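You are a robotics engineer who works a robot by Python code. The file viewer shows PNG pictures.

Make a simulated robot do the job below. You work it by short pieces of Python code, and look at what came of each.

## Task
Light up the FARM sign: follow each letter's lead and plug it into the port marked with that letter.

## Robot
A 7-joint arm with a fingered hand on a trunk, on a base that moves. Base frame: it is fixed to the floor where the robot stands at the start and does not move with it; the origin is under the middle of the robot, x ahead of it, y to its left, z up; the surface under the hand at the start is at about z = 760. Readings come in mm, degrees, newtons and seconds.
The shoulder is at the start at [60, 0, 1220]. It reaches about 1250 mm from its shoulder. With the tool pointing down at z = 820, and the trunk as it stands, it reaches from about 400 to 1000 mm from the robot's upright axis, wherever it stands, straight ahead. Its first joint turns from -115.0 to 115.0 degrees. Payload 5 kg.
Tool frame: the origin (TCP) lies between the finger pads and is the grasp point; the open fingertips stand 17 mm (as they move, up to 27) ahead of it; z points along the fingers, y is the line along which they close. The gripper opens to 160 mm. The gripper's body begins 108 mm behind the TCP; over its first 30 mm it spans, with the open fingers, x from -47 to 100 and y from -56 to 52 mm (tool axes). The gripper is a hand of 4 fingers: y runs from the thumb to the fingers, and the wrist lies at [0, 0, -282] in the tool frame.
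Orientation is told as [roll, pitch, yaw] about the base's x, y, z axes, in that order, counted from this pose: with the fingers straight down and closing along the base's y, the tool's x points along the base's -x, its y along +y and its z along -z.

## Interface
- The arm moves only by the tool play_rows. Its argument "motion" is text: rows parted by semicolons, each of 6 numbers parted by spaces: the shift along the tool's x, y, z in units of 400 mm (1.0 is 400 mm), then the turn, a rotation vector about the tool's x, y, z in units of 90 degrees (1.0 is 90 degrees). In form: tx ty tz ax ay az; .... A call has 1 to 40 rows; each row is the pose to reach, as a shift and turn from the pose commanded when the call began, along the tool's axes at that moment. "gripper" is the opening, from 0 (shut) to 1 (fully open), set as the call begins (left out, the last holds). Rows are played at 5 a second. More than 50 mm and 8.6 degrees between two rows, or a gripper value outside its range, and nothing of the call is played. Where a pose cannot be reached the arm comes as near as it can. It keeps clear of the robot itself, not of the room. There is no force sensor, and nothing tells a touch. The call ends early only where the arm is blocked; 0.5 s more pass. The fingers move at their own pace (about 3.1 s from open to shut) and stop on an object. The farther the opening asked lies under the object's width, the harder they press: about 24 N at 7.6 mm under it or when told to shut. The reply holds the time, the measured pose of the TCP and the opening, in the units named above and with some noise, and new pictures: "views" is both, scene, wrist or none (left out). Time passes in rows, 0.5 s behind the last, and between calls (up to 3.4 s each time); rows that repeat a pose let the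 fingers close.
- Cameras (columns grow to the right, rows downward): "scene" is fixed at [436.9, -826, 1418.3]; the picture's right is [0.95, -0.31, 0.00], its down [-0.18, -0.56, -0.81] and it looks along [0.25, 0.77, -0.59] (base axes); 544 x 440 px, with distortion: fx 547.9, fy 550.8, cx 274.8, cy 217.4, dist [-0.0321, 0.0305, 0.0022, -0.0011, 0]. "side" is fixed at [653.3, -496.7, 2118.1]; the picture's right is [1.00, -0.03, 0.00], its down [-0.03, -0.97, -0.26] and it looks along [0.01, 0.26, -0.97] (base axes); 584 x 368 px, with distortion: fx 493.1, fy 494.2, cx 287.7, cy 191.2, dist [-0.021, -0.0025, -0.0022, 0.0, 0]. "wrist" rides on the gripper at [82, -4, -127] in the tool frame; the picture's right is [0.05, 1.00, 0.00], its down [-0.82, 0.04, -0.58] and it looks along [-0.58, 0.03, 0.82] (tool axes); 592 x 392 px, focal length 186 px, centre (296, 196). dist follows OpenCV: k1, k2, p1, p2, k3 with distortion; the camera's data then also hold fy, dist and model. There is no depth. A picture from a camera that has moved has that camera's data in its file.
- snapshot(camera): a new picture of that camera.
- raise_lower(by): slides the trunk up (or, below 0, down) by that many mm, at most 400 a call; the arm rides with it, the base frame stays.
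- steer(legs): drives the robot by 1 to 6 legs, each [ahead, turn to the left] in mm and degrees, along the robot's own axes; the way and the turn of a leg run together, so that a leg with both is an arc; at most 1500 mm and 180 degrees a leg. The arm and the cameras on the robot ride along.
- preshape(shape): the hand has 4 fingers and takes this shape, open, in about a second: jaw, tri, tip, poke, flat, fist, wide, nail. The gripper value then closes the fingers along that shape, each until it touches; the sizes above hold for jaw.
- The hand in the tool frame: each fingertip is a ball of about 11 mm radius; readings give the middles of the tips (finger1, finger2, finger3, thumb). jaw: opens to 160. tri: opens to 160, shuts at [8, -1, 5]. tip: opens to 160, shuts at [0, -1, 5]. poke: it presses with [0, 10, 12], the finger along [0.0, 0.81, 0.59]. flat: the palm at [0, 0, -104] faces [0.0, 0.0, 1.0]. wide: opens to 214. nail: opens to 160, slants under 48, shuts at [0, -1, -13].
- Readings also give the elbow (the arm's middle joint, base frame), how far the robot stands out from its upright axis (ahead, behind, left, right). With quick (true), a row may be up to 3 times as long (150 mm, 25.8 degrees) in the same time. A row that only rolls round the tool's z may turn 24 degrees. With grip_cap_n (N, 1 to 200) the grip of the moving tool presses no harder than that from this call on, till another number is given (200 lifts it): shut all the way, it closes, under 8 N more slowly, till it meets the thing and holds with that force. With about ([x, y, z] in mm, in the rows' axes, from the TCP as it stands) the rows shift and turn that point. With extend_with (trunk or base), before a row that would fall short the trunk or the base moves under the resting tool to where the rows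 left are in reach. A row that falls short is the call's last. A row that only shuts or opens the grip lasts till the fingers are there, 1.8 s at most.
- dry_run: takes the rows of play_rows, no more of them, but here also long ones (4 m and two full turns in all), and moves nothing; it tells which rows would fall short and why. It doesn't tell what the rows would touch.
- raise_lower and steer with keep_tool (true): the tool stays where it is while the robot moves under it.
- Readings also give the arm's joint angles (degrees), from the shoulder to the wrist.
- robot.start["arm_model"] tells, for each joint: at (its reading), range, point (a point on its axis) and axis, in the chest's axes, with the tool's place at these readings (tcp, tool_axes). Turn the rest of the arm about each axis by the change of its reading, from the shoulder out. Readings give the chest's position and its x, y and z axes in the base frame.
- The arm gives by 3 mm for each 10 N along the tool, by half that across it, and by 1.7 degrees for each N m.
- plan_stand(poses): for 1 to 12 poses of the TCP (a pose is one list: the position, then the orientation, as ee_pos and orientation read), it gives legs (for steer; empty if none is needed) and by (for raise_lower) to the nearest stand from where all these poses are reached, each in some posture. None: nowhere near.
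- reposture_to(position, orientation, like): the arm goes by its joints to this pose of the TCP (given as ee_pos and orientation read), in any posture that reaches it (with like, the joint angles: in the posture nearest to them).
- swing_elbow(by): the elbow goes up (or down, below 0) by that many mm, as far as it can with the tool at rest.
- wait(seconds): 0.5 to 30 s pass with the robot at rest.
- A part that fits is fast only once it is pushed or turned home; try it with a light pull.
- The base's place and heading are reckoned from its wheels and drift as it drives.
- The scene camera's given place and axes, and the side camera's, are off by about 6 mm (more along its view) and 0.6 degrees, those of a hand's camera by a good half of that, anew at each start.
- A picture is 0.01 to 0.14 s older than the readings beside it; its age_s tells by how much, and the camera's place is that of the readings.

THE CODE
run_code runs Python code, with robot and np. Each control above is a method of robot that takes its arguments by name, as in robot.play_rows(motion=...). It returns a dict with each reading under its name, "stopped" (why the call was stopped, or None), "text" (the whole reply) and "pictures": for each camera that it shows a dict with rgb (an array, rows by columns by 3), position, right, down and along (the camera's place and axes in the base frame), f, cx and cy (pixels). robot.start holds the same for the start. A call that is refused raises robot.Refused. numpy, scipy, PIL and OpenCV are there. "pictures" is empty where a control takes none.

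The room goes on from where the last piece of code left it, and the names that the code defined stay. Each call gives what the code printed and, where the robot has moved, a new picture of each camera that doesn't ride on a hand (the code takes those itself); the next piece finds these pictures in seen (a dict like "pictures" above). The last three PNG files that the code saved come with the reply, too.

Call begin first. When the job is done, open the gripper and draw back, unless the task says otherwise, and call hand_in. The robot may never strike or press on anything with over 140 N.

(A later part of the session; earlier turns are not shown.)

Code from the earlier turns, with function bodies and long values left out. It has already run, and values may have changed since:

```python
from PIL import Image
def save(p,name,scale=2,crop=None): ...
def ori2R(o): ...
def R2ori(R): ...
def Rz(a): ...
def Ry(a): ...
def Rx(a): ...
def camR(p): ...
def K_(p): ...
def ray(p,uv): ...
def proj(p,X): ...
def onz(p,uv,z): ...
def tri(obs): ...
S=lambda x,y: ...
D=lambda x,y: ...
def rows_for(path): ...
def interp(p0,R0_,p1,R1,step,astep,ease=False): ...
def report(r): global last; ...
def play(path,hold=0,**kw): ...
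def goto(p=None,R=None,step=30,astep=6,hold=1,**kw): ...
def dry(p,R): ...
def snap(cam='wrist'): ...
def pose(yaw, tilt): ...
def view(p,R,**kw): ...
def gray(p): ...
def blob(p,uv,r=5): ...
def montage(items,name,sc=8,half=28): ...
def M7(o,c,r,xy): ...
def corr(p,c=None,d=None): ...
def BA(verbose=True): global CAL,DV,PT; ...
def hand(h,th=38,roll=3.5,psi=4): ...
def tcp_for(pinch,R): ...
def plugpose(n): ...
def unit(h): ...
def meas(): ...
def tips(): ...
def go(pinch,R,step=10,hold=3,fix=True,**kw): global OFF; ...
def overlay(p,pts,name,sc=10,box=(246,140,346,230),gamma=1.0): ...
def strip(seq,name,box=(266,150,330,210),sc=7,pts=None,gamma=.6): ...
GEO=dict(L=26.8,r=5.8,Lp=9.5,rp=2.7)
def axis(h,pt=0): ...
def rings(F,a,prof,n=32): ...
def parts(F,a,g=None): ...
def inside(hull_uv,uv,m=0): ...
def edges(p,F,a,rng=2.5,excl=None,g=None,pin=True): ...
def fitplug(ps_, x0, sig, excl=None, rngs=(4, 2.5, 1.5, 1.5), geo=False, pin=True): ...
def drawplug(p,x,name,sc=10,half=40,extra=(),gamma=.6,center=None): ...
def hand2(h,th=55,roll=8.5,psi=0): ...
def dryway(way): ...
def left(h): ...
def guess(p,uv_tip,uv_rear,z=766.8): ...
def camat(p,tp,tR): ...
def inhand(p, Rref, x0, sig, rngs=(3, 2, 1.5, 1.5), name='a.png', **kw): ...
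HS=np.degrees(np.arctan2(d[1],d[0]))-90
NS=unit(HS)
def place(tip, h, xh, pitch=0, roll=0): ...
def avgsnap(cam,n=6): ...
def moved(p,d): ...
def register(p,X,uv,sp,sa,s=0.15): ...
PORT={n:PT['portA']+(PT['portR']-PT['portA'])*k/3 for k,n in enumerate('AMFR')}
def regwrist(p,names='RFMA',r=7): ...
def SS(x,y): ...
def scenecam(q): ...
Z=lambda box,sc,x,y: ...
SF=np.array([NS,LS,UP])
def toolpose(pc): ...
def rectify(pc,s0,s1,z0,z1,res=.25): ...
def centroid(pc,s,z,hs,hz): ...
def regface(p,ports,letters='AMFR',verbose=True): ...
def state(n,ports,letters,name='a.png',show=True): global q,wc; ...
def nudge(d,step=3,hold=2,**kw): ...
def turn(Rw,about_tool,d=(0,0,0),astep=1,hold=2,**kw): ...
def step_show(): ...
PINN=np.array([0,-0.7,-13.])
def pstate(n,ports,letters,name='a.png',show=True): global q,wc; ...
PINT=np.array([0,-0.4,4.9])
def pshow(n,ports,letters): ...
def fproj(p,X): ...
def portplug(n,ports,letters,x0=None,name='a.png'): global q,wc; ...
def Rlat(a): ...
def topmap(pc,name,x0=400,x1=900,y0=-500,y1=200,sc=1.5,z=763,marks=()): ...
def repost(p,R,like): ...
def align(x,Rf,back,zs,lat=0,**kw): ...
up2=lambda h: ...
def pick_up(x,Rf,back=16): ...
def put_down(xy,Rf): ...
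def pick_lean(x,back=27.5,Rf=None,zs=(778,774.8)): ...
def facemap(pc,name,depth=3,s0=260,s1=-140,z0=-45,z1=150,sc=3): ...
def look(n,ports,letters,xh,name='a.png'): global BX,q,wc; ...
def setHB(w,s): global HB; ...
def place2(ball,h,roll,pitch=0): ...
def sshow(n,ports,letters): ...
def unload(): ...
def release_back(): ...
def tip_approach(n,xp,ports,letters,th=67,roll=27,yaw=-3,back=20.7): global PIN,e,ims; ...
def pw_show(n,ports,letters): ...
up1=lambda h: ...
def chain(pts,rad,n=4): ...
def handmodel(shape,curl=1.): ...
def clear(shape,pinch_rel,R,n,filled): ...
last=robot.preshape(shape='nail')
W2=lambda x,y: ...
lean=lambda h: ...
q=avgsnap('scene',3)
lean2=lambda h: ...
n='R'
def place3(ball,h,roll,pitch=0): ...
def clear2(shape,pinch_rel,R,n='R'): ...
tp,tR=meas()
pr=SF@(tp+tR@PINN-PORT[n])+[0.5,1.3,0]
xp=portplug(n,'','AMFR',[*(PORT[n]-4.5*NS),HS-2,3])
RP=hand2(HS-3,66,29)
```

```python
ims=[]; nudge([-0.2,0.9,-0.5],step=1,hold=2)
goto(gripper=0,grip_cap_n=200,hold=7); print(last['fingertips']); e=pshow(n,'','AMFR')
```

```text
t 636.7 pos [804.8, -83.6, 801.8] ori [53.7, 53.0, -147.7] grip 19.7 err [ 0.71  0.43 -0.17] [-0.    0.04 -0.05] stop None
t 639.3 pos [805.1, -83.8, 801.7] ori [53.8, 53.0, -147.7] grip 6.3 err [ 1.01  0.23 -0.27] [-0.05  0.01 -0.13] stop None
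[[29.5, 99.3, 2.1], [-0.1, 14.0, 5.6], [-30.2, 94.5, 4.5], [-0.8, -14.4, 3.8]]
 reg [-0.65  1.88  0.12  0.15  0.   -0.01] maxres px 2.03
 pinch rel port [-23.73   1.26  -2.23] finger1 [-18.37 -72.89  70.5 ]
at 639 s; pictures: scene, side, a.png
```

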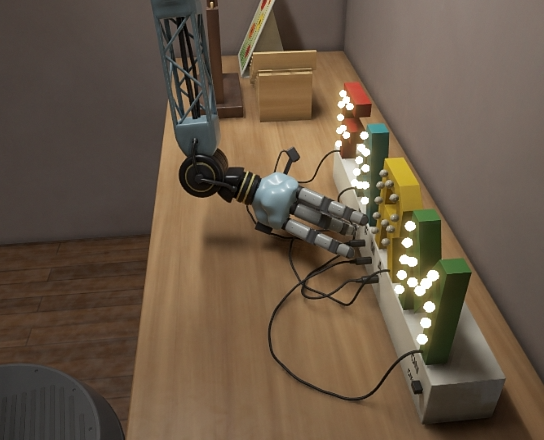

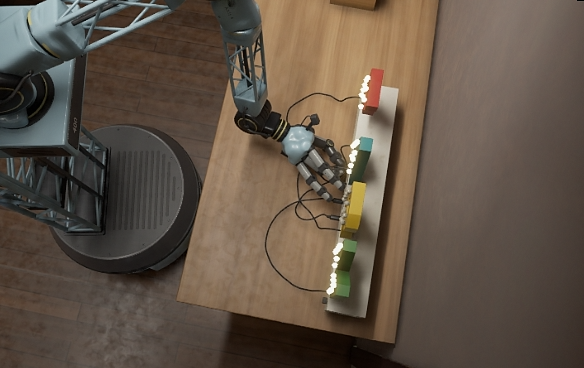

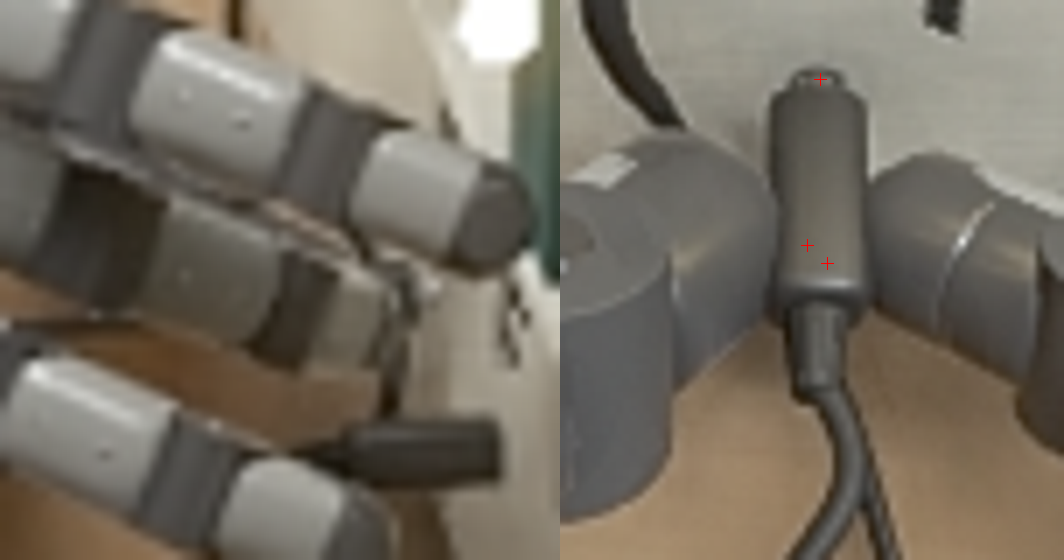

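```python
print(GEO)
wc=regface(avgsnap('wrist',3),'','MFR'); tp,tR=toolpose(wc)
balls=np.array(last['fingertips'])[[1,3]]@tR.T+tp; print([SF@(b-PORT[n]) for b in balls])
ims=[]
for yaw,pit in ((-2,3.5),(0,-3),(2,-8),(4,-14)):
    a=axis(HS+yaw,pit); xx=np.r_[PORT[n]+1.0*NS-5.0*a,HS+yaw,pit]
    ims.append(drawplug(wc,xx,'a.png',sc=6,half=32))
Image.fromarray(np.hstack(ims)).save('a.png')
xx=fitplug([wc],[*(PORT[n]-4*NS),HS,-3],[1.5,.5,.5,8,12],pin=False,rngs=(2.5,2,1.5,1.5)); a=axis(*xx[3:])
print(SF@(xx[:3]-PORT[n]),SF@(xx[:3]-20*a-PORT[n])); drawplug(wc,xx,'b.png',sc=10,half=40)
qs=avgsnap('side',5); overlay(qs,[],'t.png',sc=14,box=(315,145,370,200),gamma=.7)
```

```text
{'L': 26.8, 'r': 5.8, 'Lp': 9.5, 'rp': 2.7}
 reg [-0.89  2.67  0.21 -0.04  0.04 -0.04] maxres px 0.18
[array([-24.28, -11.22,   4.76]), array([-24.82,  13.72,  -8.96])]
fit [827.74 -89.36 801.81 -13.52  -3.59] n [54] rms px 0.3022500783557367
[-5.26  0.91  0.06] [-25.22   1.42   1.31]
at 639 s; pictures: a.png, b.png, t.png
```

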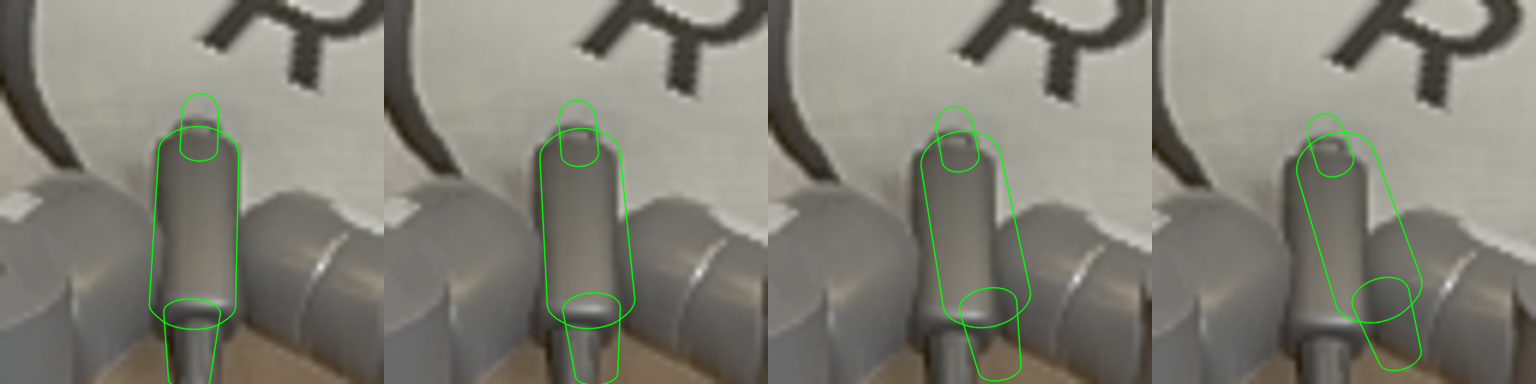

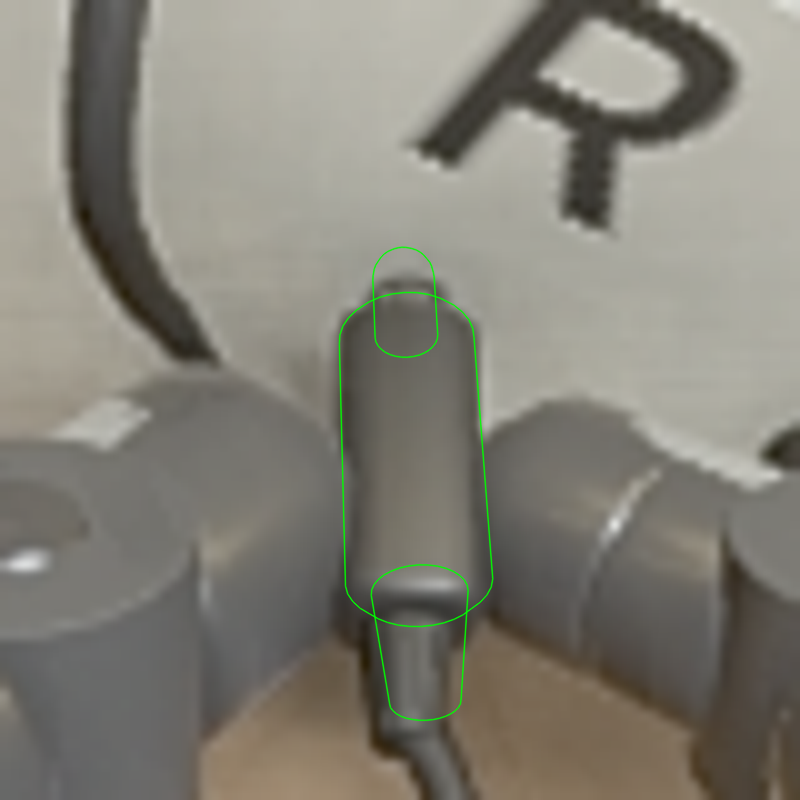

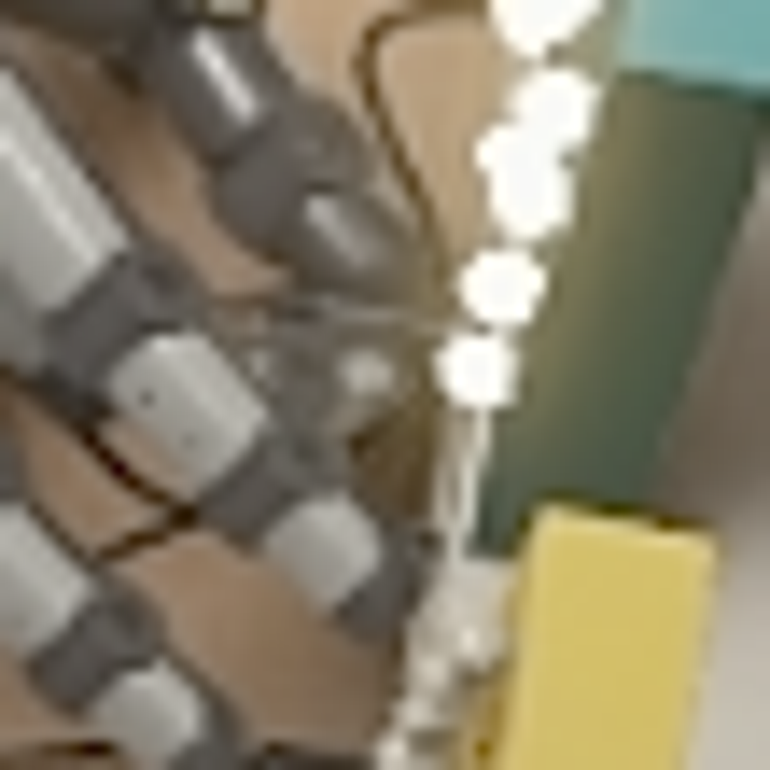

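```python
goto(gripper=0.125,hold=7)
wc=regface(avgsnap('wrist',4),'','MFR'); tp,tR=toolpose(wc); print('pinch',SF@(tp+tR@PINT-PORT[n]))
xx=fitplug([wc],[*(PORT[n]-4.5*NS),HS-3,-1],[1.5,.6,.6,8,12],pin=False,rngs=(2.5,2,1.5,1.5)); a=axis(*xx[3:])
print(SF@(xx[:3]-PORT[n]),SF@(xx[:3]-20*a-PORT[n])); drawplug(wc,xx,'b.png',sc=10,half=40)
nudge([-10,14,25],step=5,hold=0); nudge([-30,0,15],step=10,hold=3)
xp=portplug(n,'','MFR',xx)
```

```text
t 641.7 pos [804.6, -83.4, 801.7] ori [53.7, 53.0, -147.7] grip 20.9 err [ 0.51  0.63 -0.27] [-0.    0.04 -0.05] stop None
 reg [-0.77  2.73 -0.61 -0.48  0.12  0.1 ] maxres px 0.34
pinch [-24.44   1.36  -2.12]
fit [823.67 -85.46 806.62 -16.36  -1.9 ] n [66] rms px 0.12123849136789075
[-10.06   3.87   4.87] [-29.99   5.37   5.53]
t 643.6 pos [798.7, -68.3, 827.2] ori [53.7, 53.0, -147.7] grip 20.9 err [ 1.46 -0.05  0.23] [-0.    0.04 -0.05] stop None
t 645.1 pos [768.3, -62.2, 842.3] ori [53.7, 53.0, -147.7] grip 21.0 err [ 0.4  -0.22  0.33] [-0.    0.04 -0.05] stop None
 reg [-1.1   1.22  0.11  0.03  0.04 -0.11] maxres px 0.1
fit [821.82 -84.35 809.97 -15.11   1.26] n [47, 8] rms px 0.2486783091065234
 front [-12.1    4.57   8.22] rear [-38.86   6.     7.63] ball [-5.31  4.21  8.37] yaw -3.0512537962125688 pitch 1.2616836773964328
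at 645 s; pictures: scene, side, b.png, a.png
```

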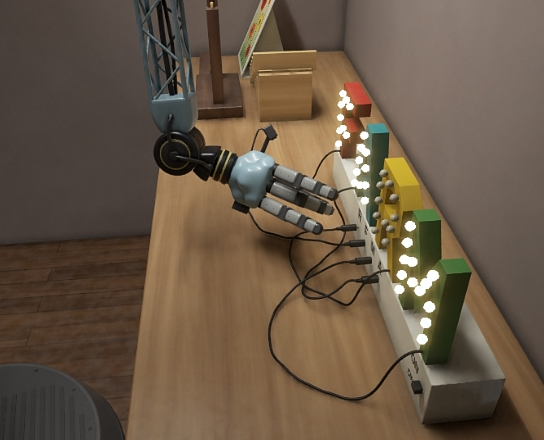

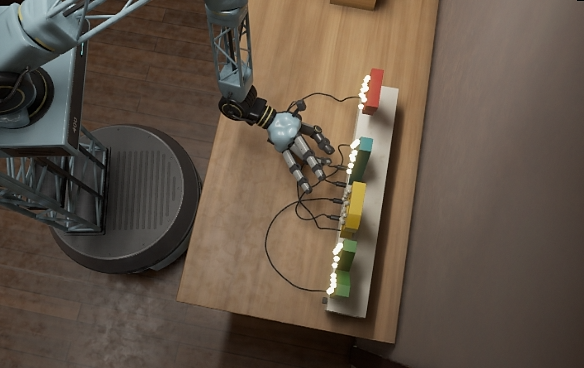

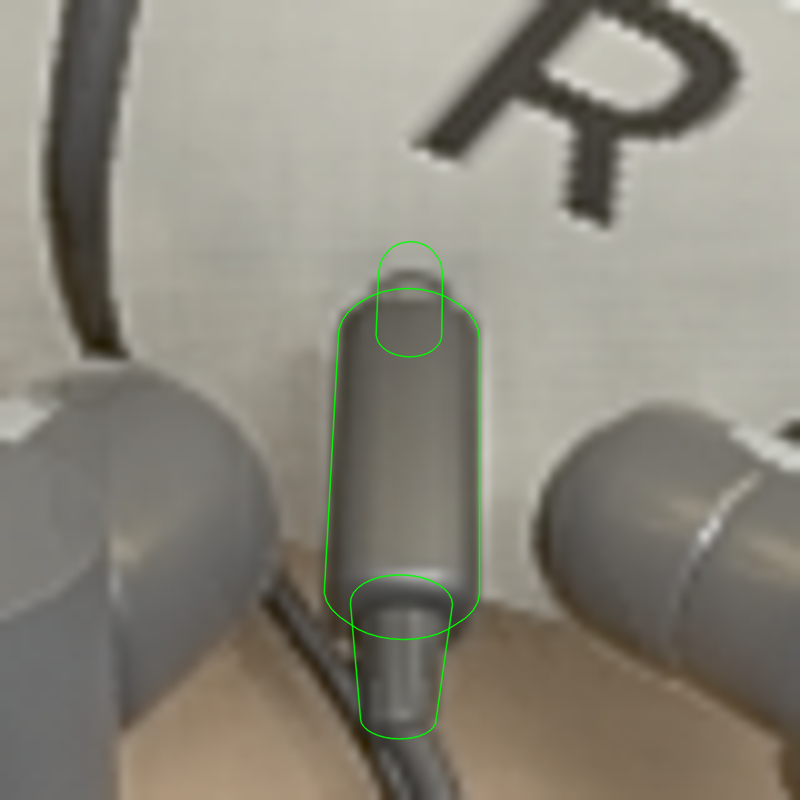

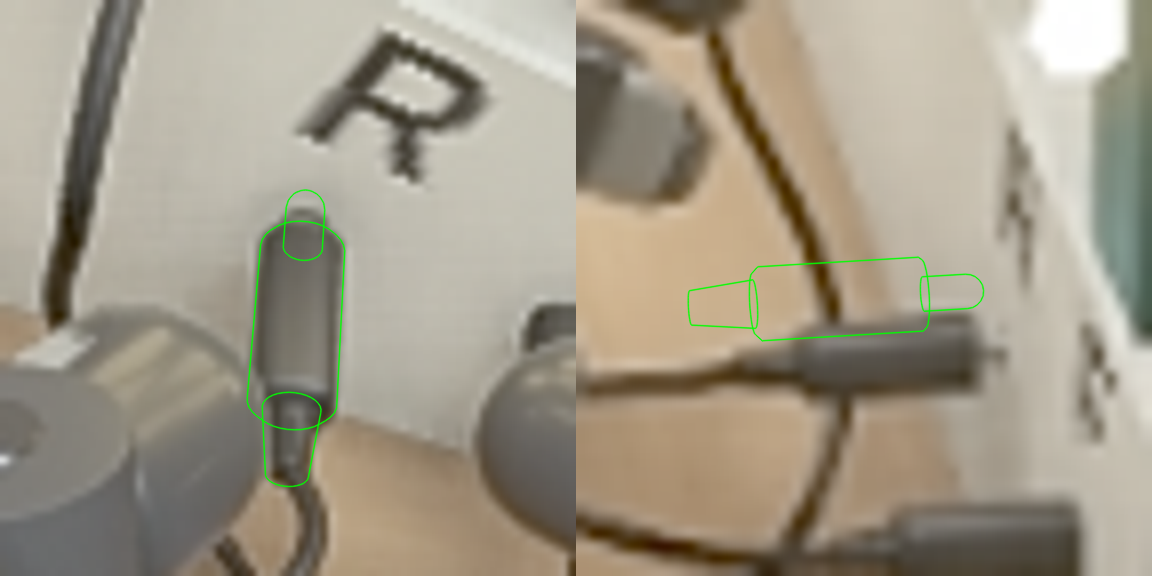

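```python
xp=portplug(n,'','MFR',[*(PORT[n]-4.3*NS),HS-2,2])
```

```text
reg [-1.11  1.22  0.12  0.03  0.04 -0.11] maxres px 0.1
fit [829.22 -90.64 801.69 -12.96   2.72] n [44, 25] rms px 0.35794146642103386
 front [-3.55 -0.03 -0.06] rear [-30.32   0.39  -1.33] ball [ 3.24 -0.13  0.26] yaw -0.894426401266033 pitch 2.716879569146577
at 645 s; pictures: a.png
```

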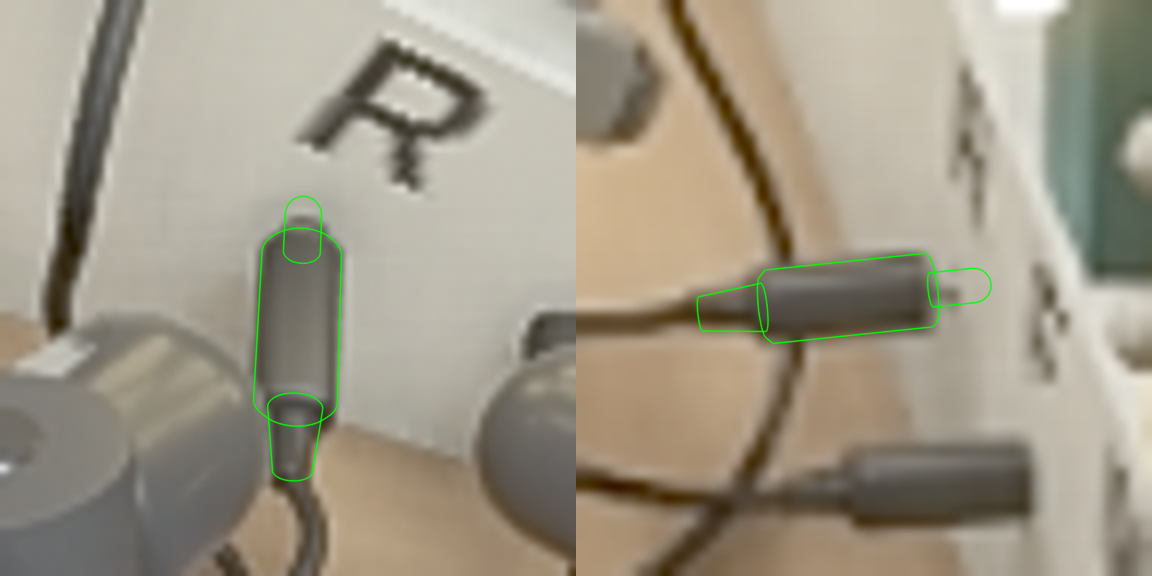

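```python
ims=[]
tgt=np.array([-24.5,1.4,1.0])
nudge([30,0,-15],step=10,hold=0); nudge([8,-10,-17],step=5,hold=3)
e=pstate(n,'','MFR',show=False); nudge(tgt-e,step=3,hold=3); e=pshow(n,'','MFR')
goto(gripper=0,grip_cap_n=200,hold=7); print(last['fingertips']); e=pshow(n,'','MFR')
Image.fromarray(np.vstack(ims)).save('a.png')
```

```text
t 646.4 pos [797.2, -68.4, 827.1] ori [53.7, 53.0, -147.7] grip 21.0 err [-0.04 -0.15  0.13] [-0.    0.04 -0.05] stop None
t 648.1 pos [802.1, -78.8, 809.7] ori [53.6, 53.0, -147.7] grip 21.0 err [-0.87  0.9  -0.27] [0.05 0.07 0.03] stop None
 reg [-0.4   1.23 -0.3  -0.    0.04 -0.06] maxres px 0.64
 pinch rel port [-26.23   5.93   6.31] finger1 [-35.34 -85.55  96.74]
t 649.4 pos [802.6, -85.2, 804.6] ori [53.6, 53.0, -147.7] grip 21.0 err [-1.12 -0.71 -0.06] [0.05 0.07 0.03] stop None
 reg [-0.44  2.36 -0.78 -0.49  0.12  0.16] maxres px 0.26
 pinch rel port [-24.95   0.98   0.07] finger1 [-33.94 -89.76  91.25]
t 652.0 pos [804.1, -83.5, 804.5] ori [53.7, 53.0, -147.7] grip 9.6 err [ 0.38  0.99 -0.16] [-0.    0.04 -0.05] stop None
[[30.7, 101.4, 1.0], [-0.5, 13.3, 4.7], [-29.4, 96.6, 5.2], [-0.5, -15.6, 2.0]]
 reg [-0.76  2.29  0.03 -0.19  0.07  0.07] maxres px 0.18
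 pinch rel port [-24.58   1.36   0.31] finger1 [-19.39 -73.31  75.93]
at 652 s; pictures: scene, side, a.png
```

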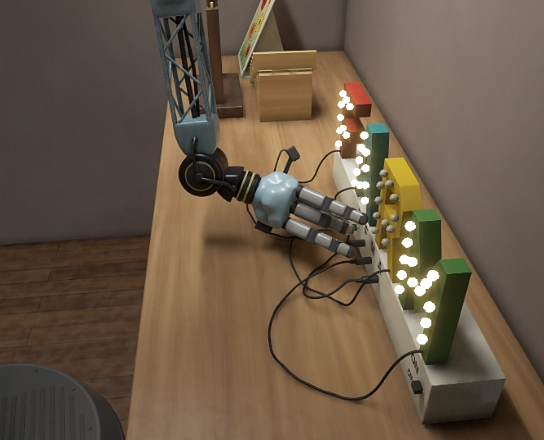

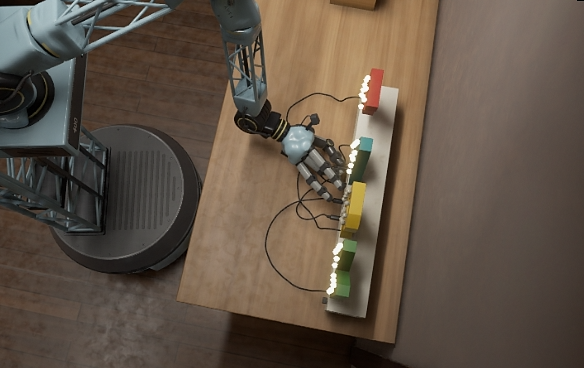

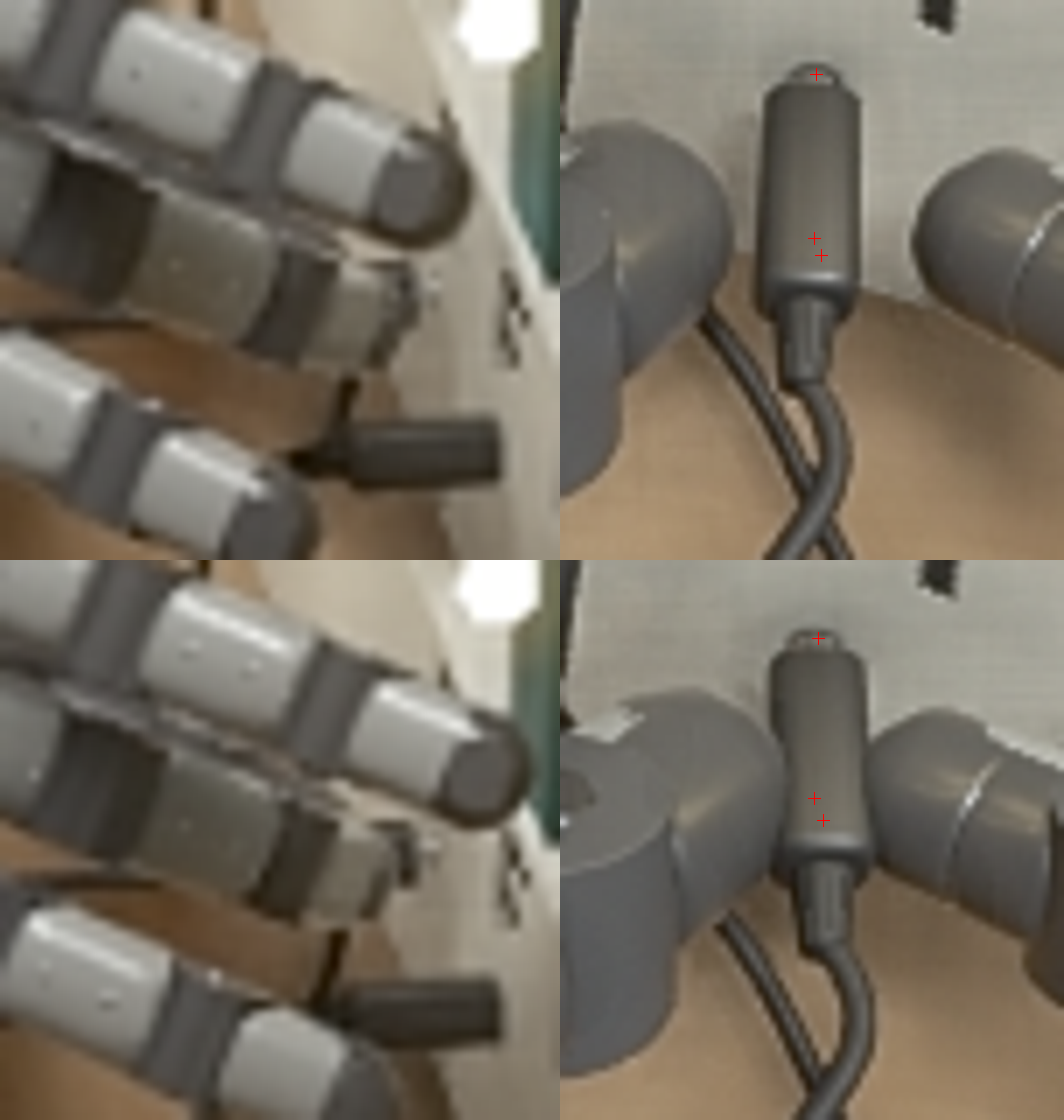

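```python
ims=[]
nudge([4,0,0],step=1.5); pw_show(n,'','MFR')
nudge([2.5,0,0],step=1.2); pw_show(n,'','MFR')
Image.fromarray(np.hstack(ims)).save('b.png')
```

```text
t 653.1 pos [804.6, -85.8, 803.7] ori [53.7, 52.8, -148.0] grip 9.8 err [-3.04 -0.48 -0.96] [-0.11  0.21 -0.35] stop None
 reg [-0.44  1.73 -0.4  -0.09  0.07  0.1 ] maxres px 0.18
 pinch rel port [-23.74   1.19   0.3 ] finger1 [-18.58 -73.61  75.79]
t 654.2 pos [806.3, -84.5, 803.5] ori [53.5, 52.7, -148.0] grip 10.0 err [-3.78  1.34 -1.16] [-0.06  0.36 -0.19] stop None
 reg [-0.59  1.86 -0.22 -0.2   0.08  0.11] maxres px 0.16
 pinch rel port [-22.87   1.27  -0.01] finger1 [-17.76 -73.44  75.58]
at 654 s; pictures: scene, side, a.png, b.png
```

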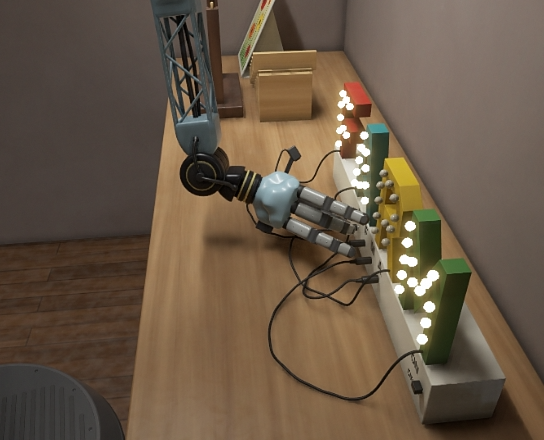

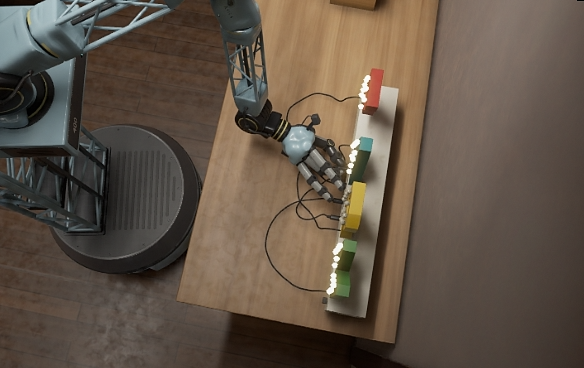

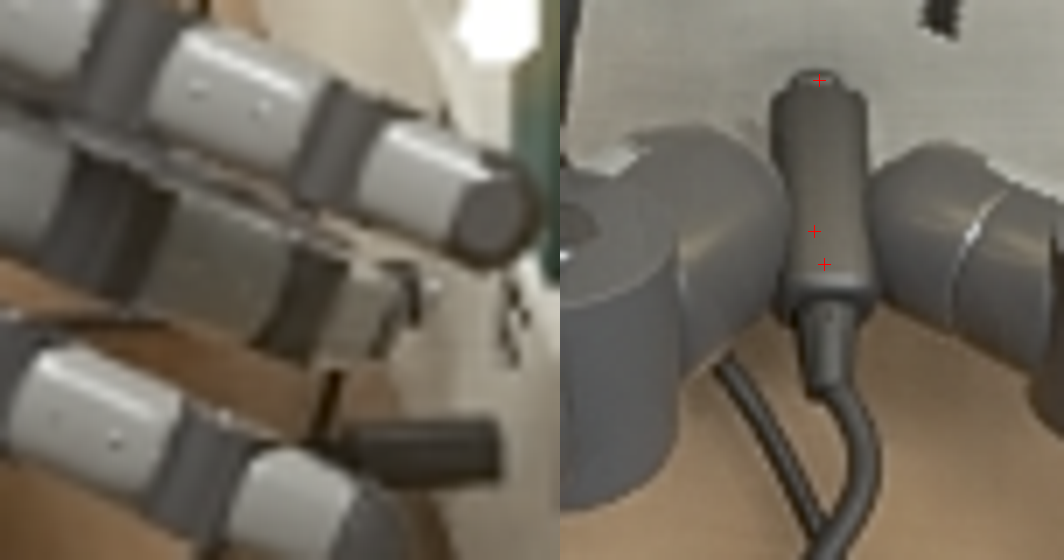

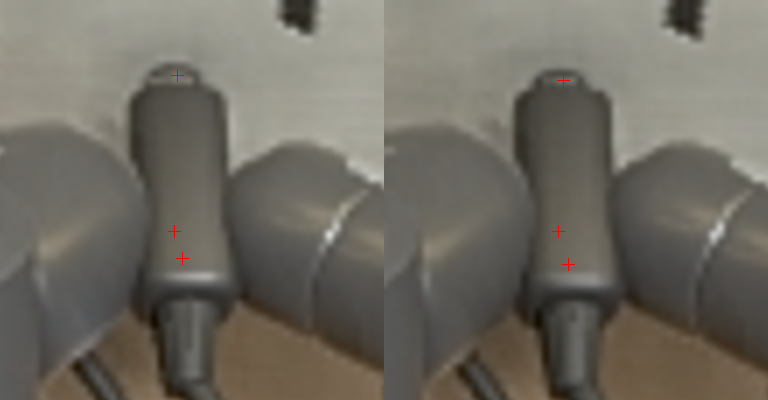

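```python
nudge([2.0,0.3,0],step=1); pw_show(n,'','MFR')
```

```text
t 655.3 pos [807.8, -84.6, 803.6] ori [53.5, 52.8, -148.0] grip 10.0 err [-4.3   1.37 -1.06] [-0.01  0.27 -0.19] stop None
 reg [-0.51  2.25 -0.38 -0.04  0.06 -0.03] maxres px 0.4
 pinch rel port [-20.19   1.32   0.69] finger1 [-15.03 -73.54  76.13]
at 655 s; pictures: scene, side, a.png
```

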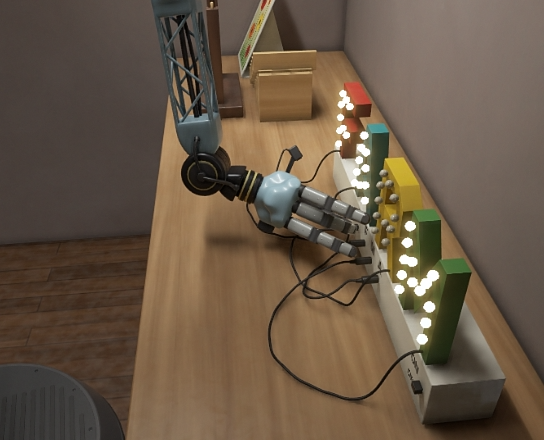

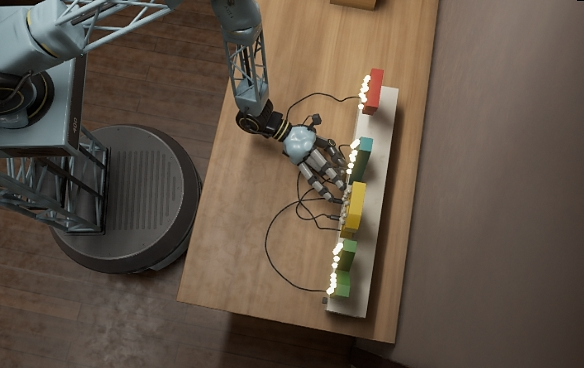

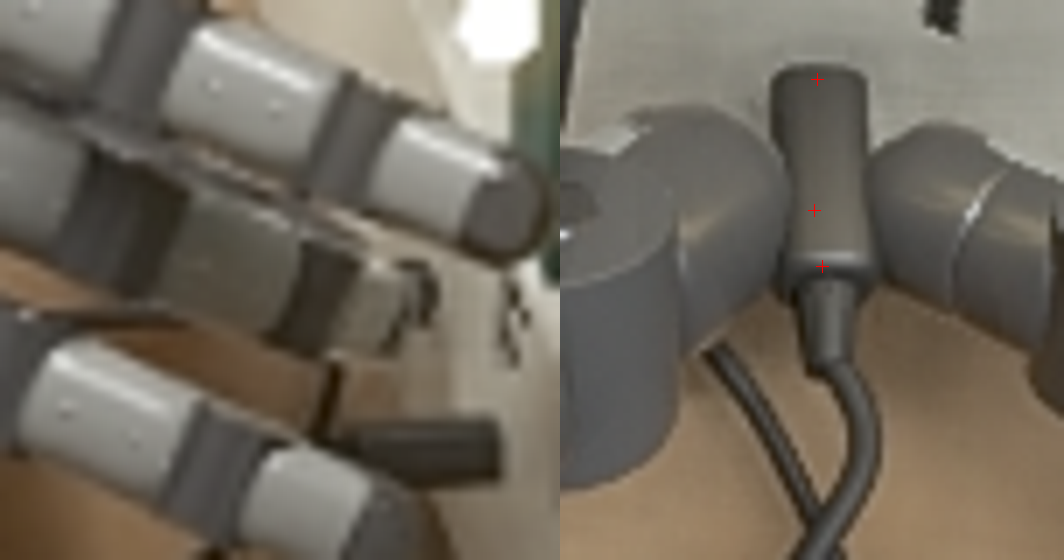

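```python
nudge([1.8,0,0],step=0.9); pw_show(n,'','MFR')
```

```text
t 656.4 pos [810.2, -86.2, 803.7] ori [53.6, 53.0, -148.1] grip 10.0 err [-3.66  0.14 -0.96] [ 0.05  0.07 -0.37] stop None
 reg [-0.3   1.37 -0.57 -0.34  0.1   0.08] maxres px 0.6
 pinch rel port [-18.52   1.26  -0.43] finger1 [-13.47 -73.16  75.45]
at 656 s; pictures: scene, side, a.png
```

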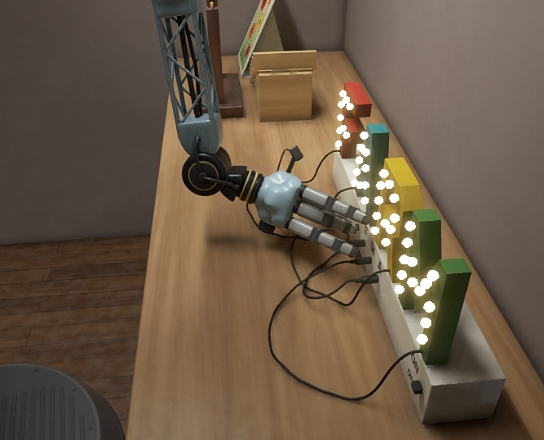

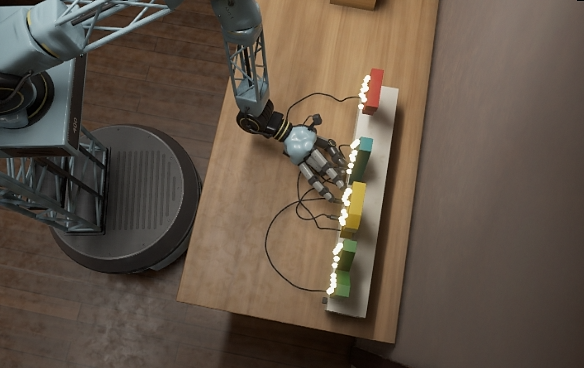

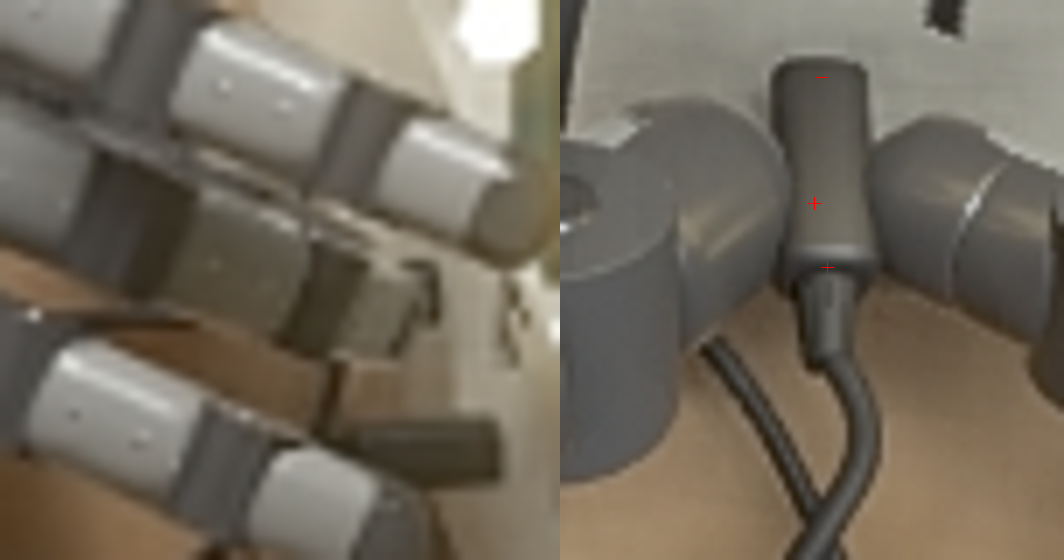

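```python
ims=[]
nudge([1.5,0,0],step=0.8); pw_show(n,'','MFR')
nudge([1.0,0,0],step=0.8); pw_show(n,'','MFR')
nudge([-8.0,0,0.4],step=2); pw_show(n,'','MFR')
Image.fromarray(np.hstack(ims)).save('b.png')
```

```text
t 657.3 pos [810.7, -86.2, 803.8] ori [53.4, 52.9, -148.1] grip 10.1 err [-4.63  0.46 -0.86] [ 0.1   0.22 -0.21] stop None
 reg [-0.34  1.49 -0.36 -0.33  0.09  0.07] maxres px 0.41
 pinch rel port [-18.17   1.48  -0.19] finger1 [-13.09 -72.96  75.67]
t 658.2 pos [810.1, -84.6, 803.7] ori [53.4, 52.8, -148.1] grip 9.9 err [-6.2   2.27 -0.96] [ 0.04  0.3  -0.21] stop None
 reg [-0.89  2.06 -0.63 -0.25  0.12  0.02] maxres px 0.62
 pinch rel port [-17.83   1.3    0.03] finger1 [-12.64 -73.34  75.68]
t 659.7 pos [809.5, -86.4, 804.1] ori [53.7, 53.0, -147.8] grip 10.0 err [ 1.02 -1.2  -0.96] [-0.    0.04 -0.15] stop None
 reg [ 0.24  3.53 -0.4  -0.37  0.07  0.17] maxres px 0.44
 pinch rel port [-19.17   1.64   0.66] finger1 [-14.26 -72.77  76.56]
at 660 s; pictures: scene, side, a.png, b.png
```

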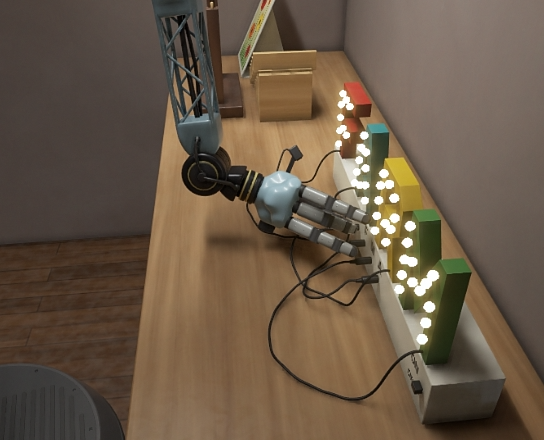

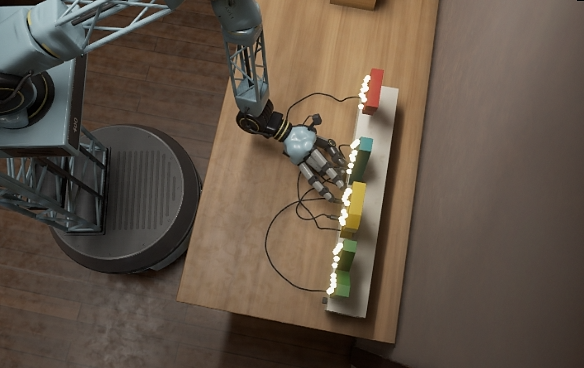

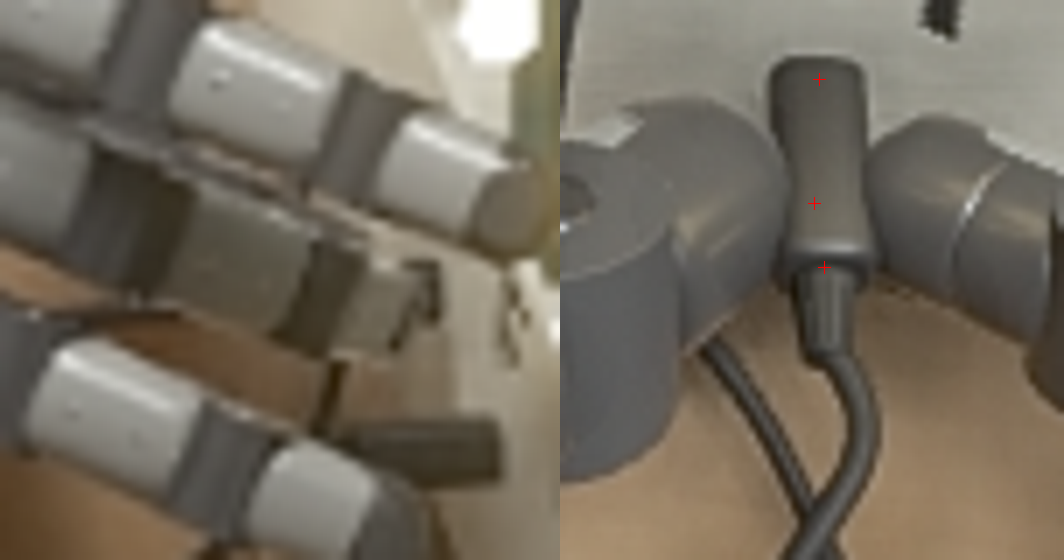

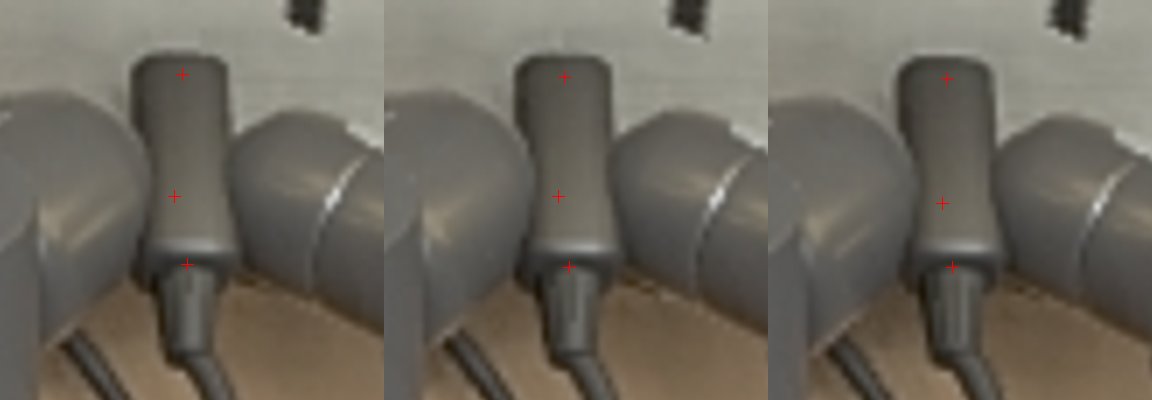

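```python
nudge([1.0,0,0]); goto(gripper=0.125,hold=7); nudge([-12,13,25],step=5,hold=0); nudge([-50,0,30],step=12,hold=3)
goto([720,-150,900],hand2(HS,45,5),step=15,hold=3)
out=[]
for m in 'RFMA':
    print(m); portplug(m,'','AMFR',[*PORT[m],HS,0]); out.append(np.array(Image.open('a.png').resize((768,384))))
Image.fromarray(np.vstack([np.hstack(out[:2]),np.hstack(out[2:])])).save('a.png'); save(snap(),'b.png',2)
```

```text
t 660.8 pos [809.6, -86.3, 804.3] ori [53.7, 52.9, -147.8] grip 10.0 err [ 0.14 -0.9  -0.76] [-0.06  0.12 -0.15] stop None
t 663.2 pos [809.9, -86.3, 806.0] ori [53.7, 53.1, -147.7] grip 19.3 err [ 0.44 -0.9   0.94] [ 0.05 -0.05 -0.05] stop None
t 665.1 pos [800.7, -70.9, 829.5] ori [53.7, 52.9, -147.7] grip 19.3 err [ 0.26 -0.72 -0.56] [-0.06  0.12 -0.05] stop None
t 666.7 pos [751.9, -59.6, 860.1] ori [53.7, 52.9, -147.7] grip 19.3 err [0.36 0.14 0.04] [-0.06  0.12 -0.05] stop None
t 669.7 pos [720.3, -150.0, 898.3] ori [7.4, 45.0, 173.1] grip 19.3 err [ 0.3  0.  -1.7] [-0.27 -0.19 -0.06] stop None
R
 reg [ 1.05 -0.4   0.47 -0.06 -0.13  0.05] maxres px 0.15
fit [831.98 -91.77 802.14 -12.86  -1.27] n [42, 26] rms px 0.6706230671820659
 front [-0.62 -0.56  0.39] rear [-27.41  -0.19   0.98] ball [ 6.18 -0.66  0.23] yaw -0.7979161842473985 pitch -1.2713864656818803
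F
 reg [ 1.04 -0.38  0.47 -0.06 -0.13  0.05] maxres px 0.16
fit [ 822.79 -138.5   801.65  -11.94   -1.93] n [40, 30] rms px 0.528909645594586
 front [ 0.16  0.04 -0.1 ] rear [-26.62  -0.01   0.8 ] ball [ 6.96  0.06 -0.33] yaw 0.11744328492414624 pitch -1.9278216904004064
M
 reg [ 1.05 -0.39  0.46 -0.05 -0.13  0.04] maxres px 0.15
fit [ 812.6  -185.71  801.7   -12.56    0.54] n [40, 31] rms px 0.42588390335454945
 front [ 0.06 -0.03 -0.05] rear [-26.74   0.21  -0.3 ] ball [ 6.86 -0.09  0.01] yaw -0.503913836518846 pitch 0.5368484728144657
A
 reg [ 1.05 -0.38  0.46 -0.06 -0.13  0.05] maxres px 0.16
fit [ 802.74 -233.04  801.16  -12.95   -1.72] n [37, 27] rms px 0.44267126675828244
 front [ 0.31 -0.15 -0.59] rear [-26.47   0.27   0.22] ball [ 7.11 -0.25 -0.79] yaw -0.8876218391027635 pitch -1.7179911778950638
at 670 s; pictures: scene, side, a.png, b.png
```

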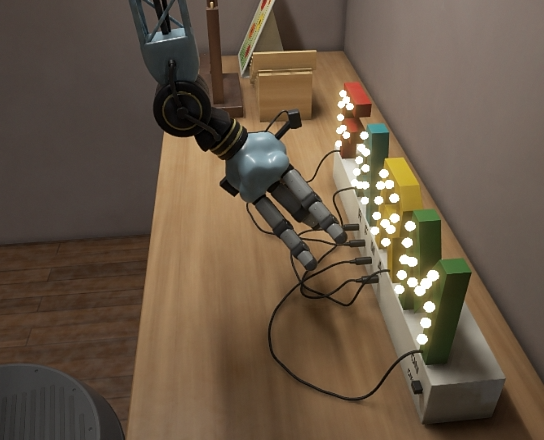

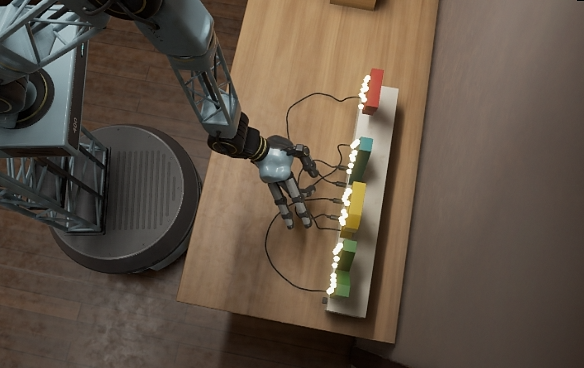

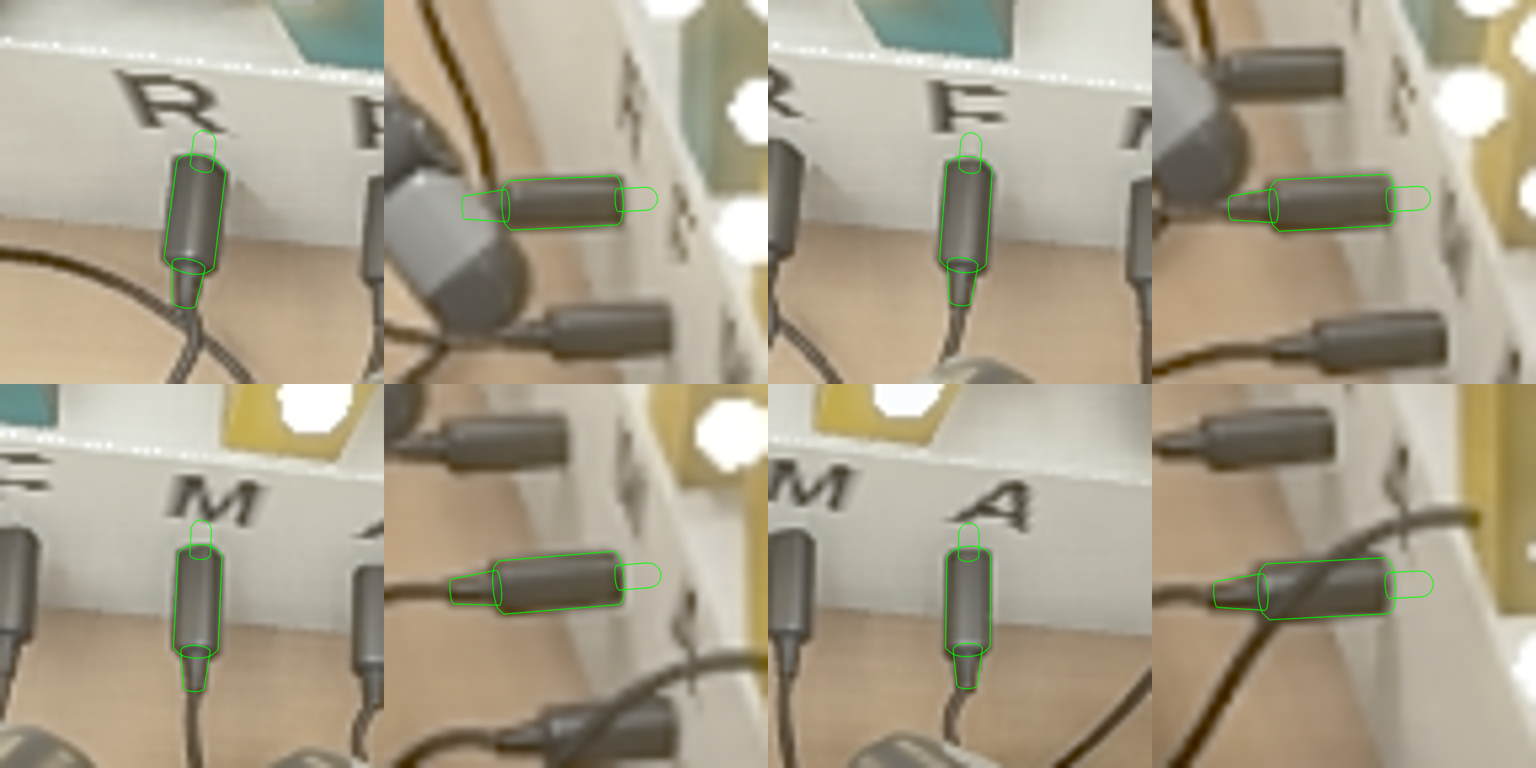

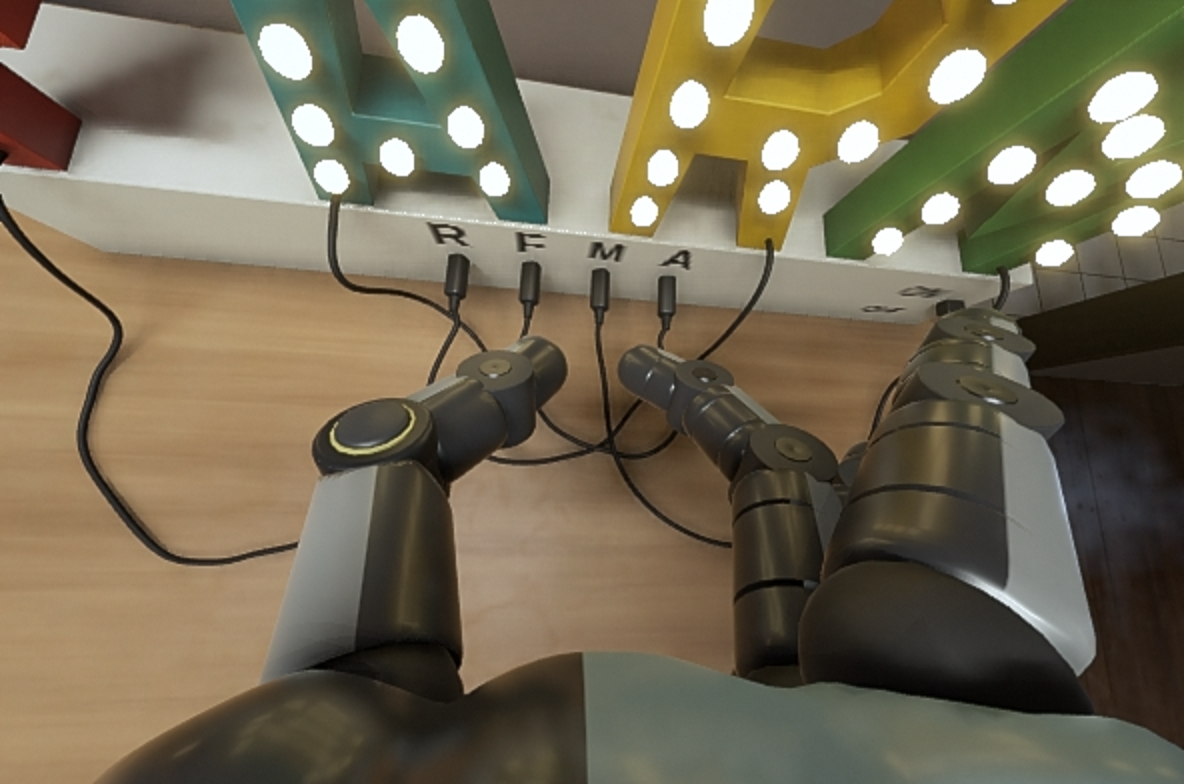

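```python
goto([690,-100,930],hand2(HS,45,5),step=15,hold=3)
xp=portplug('R','','AMFR',[*PORT['R'],HS,0])
goto([600,-130,1010],hand2(HS,48,0),step=20,gripper=1.0,hold=14)
r=robot.wait(seconds=5)
save(snap(),'b.png',2)
q=avgsnap('scene',3); s0=robot.start['pictures']
Image.fromarray(np.hstack([np.asarray(s0['scene']['rgb']).astype(np.uint8),np.asarray(q['rgb']).astype(np.uint8)])).save('t.png')
```

```text
t 671.3 pos [690.2, -99.7, 929.9] ori [7.4, 45.0, 173.1] grip 19.3 err [ 0.2  0.3 -0.1] [-0.27 -0.19 -0.06] stop None
 reg [ 0.26 -0.11  0.69  0.03 -0.1  -0.05] maxres px 0.31
fit [832.65 -91.83 801.74 -12.69  -2.16] n [34, 26] rms px 0.5194845658919681
 front [ 0.05 -0.47 -0.01] rear [-26.73  -0.18   1.  ] ball [ 6.84 -0.55 -0.27] yaw -0.6246453132634979 pitch -2.161577448674405
!! clock: 673.2
ee_pos: [610.8, -127.4, 1000.0]
orientation: [0.8, 47.7, 168.5]
grip_width: 118.0
shape: tip
fingertips: [[29.3, 123.5, -14.3], [-0.5, 73.8, 6.6], [-30.0, 122.2, -12.6], [0.2, -74.9, 4.7]]
joint angles: [3.9, 27.6, -9.9, 146.7, -4.8, -41.8, 96.1]
elbow: [329.4, -27.3, 1642.7]
out of reach, approached as far as the arm can: row 7 (row 7: joint 4 at its end (1 is at the shoulder); short by 15.0 mm and 1.0 degrees)
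joints allow a turn about the tool's z of: [190.0, -340.0]
trunk travel left (down, up): [-575.0, 415.0]
robot x, y, heading: [-3.6, 0.4, -0.0]
stands out: [651.0, 310.0, 350.0, 350.0]
chest position: [0.1, 0.1, 1220.9]
chest axes: [[1.0, 0.0, 0.0], [0.0, 1.0, -0.0001], [0.0, 0.0001, 1.0]]
t 673.2 pos [610.8, -127.4, 1000.0] ori [0.8, 47.7, 168.5] grip 118.0 err [ 10.8   2.6 -10. ] [-0.46  0.4  -0.03] stop None
Traceback (most recent call last):
  File "code119", line 3, in <module>
    goto([600,-130,1010],hand2(HS,48,0),step=20,gripper=1.0,hold=14)
    ~~~~^^^^^^^^^^^^^^^^^^^^^^^^^^^^^^^^^^^^^^^^^^^^^^^^^^^^^^^^^^^^
  File "code3", line 36, in goto
    return play(interp(cmd['p'],cmd['R'],p,R,step,astep),hold=hold,**kw)
  File "code3", line 31, in play
    raise RuntimeError('stopped')
RuntimeError: stopped
at 673 s; pictures: scene, side, a.png
```

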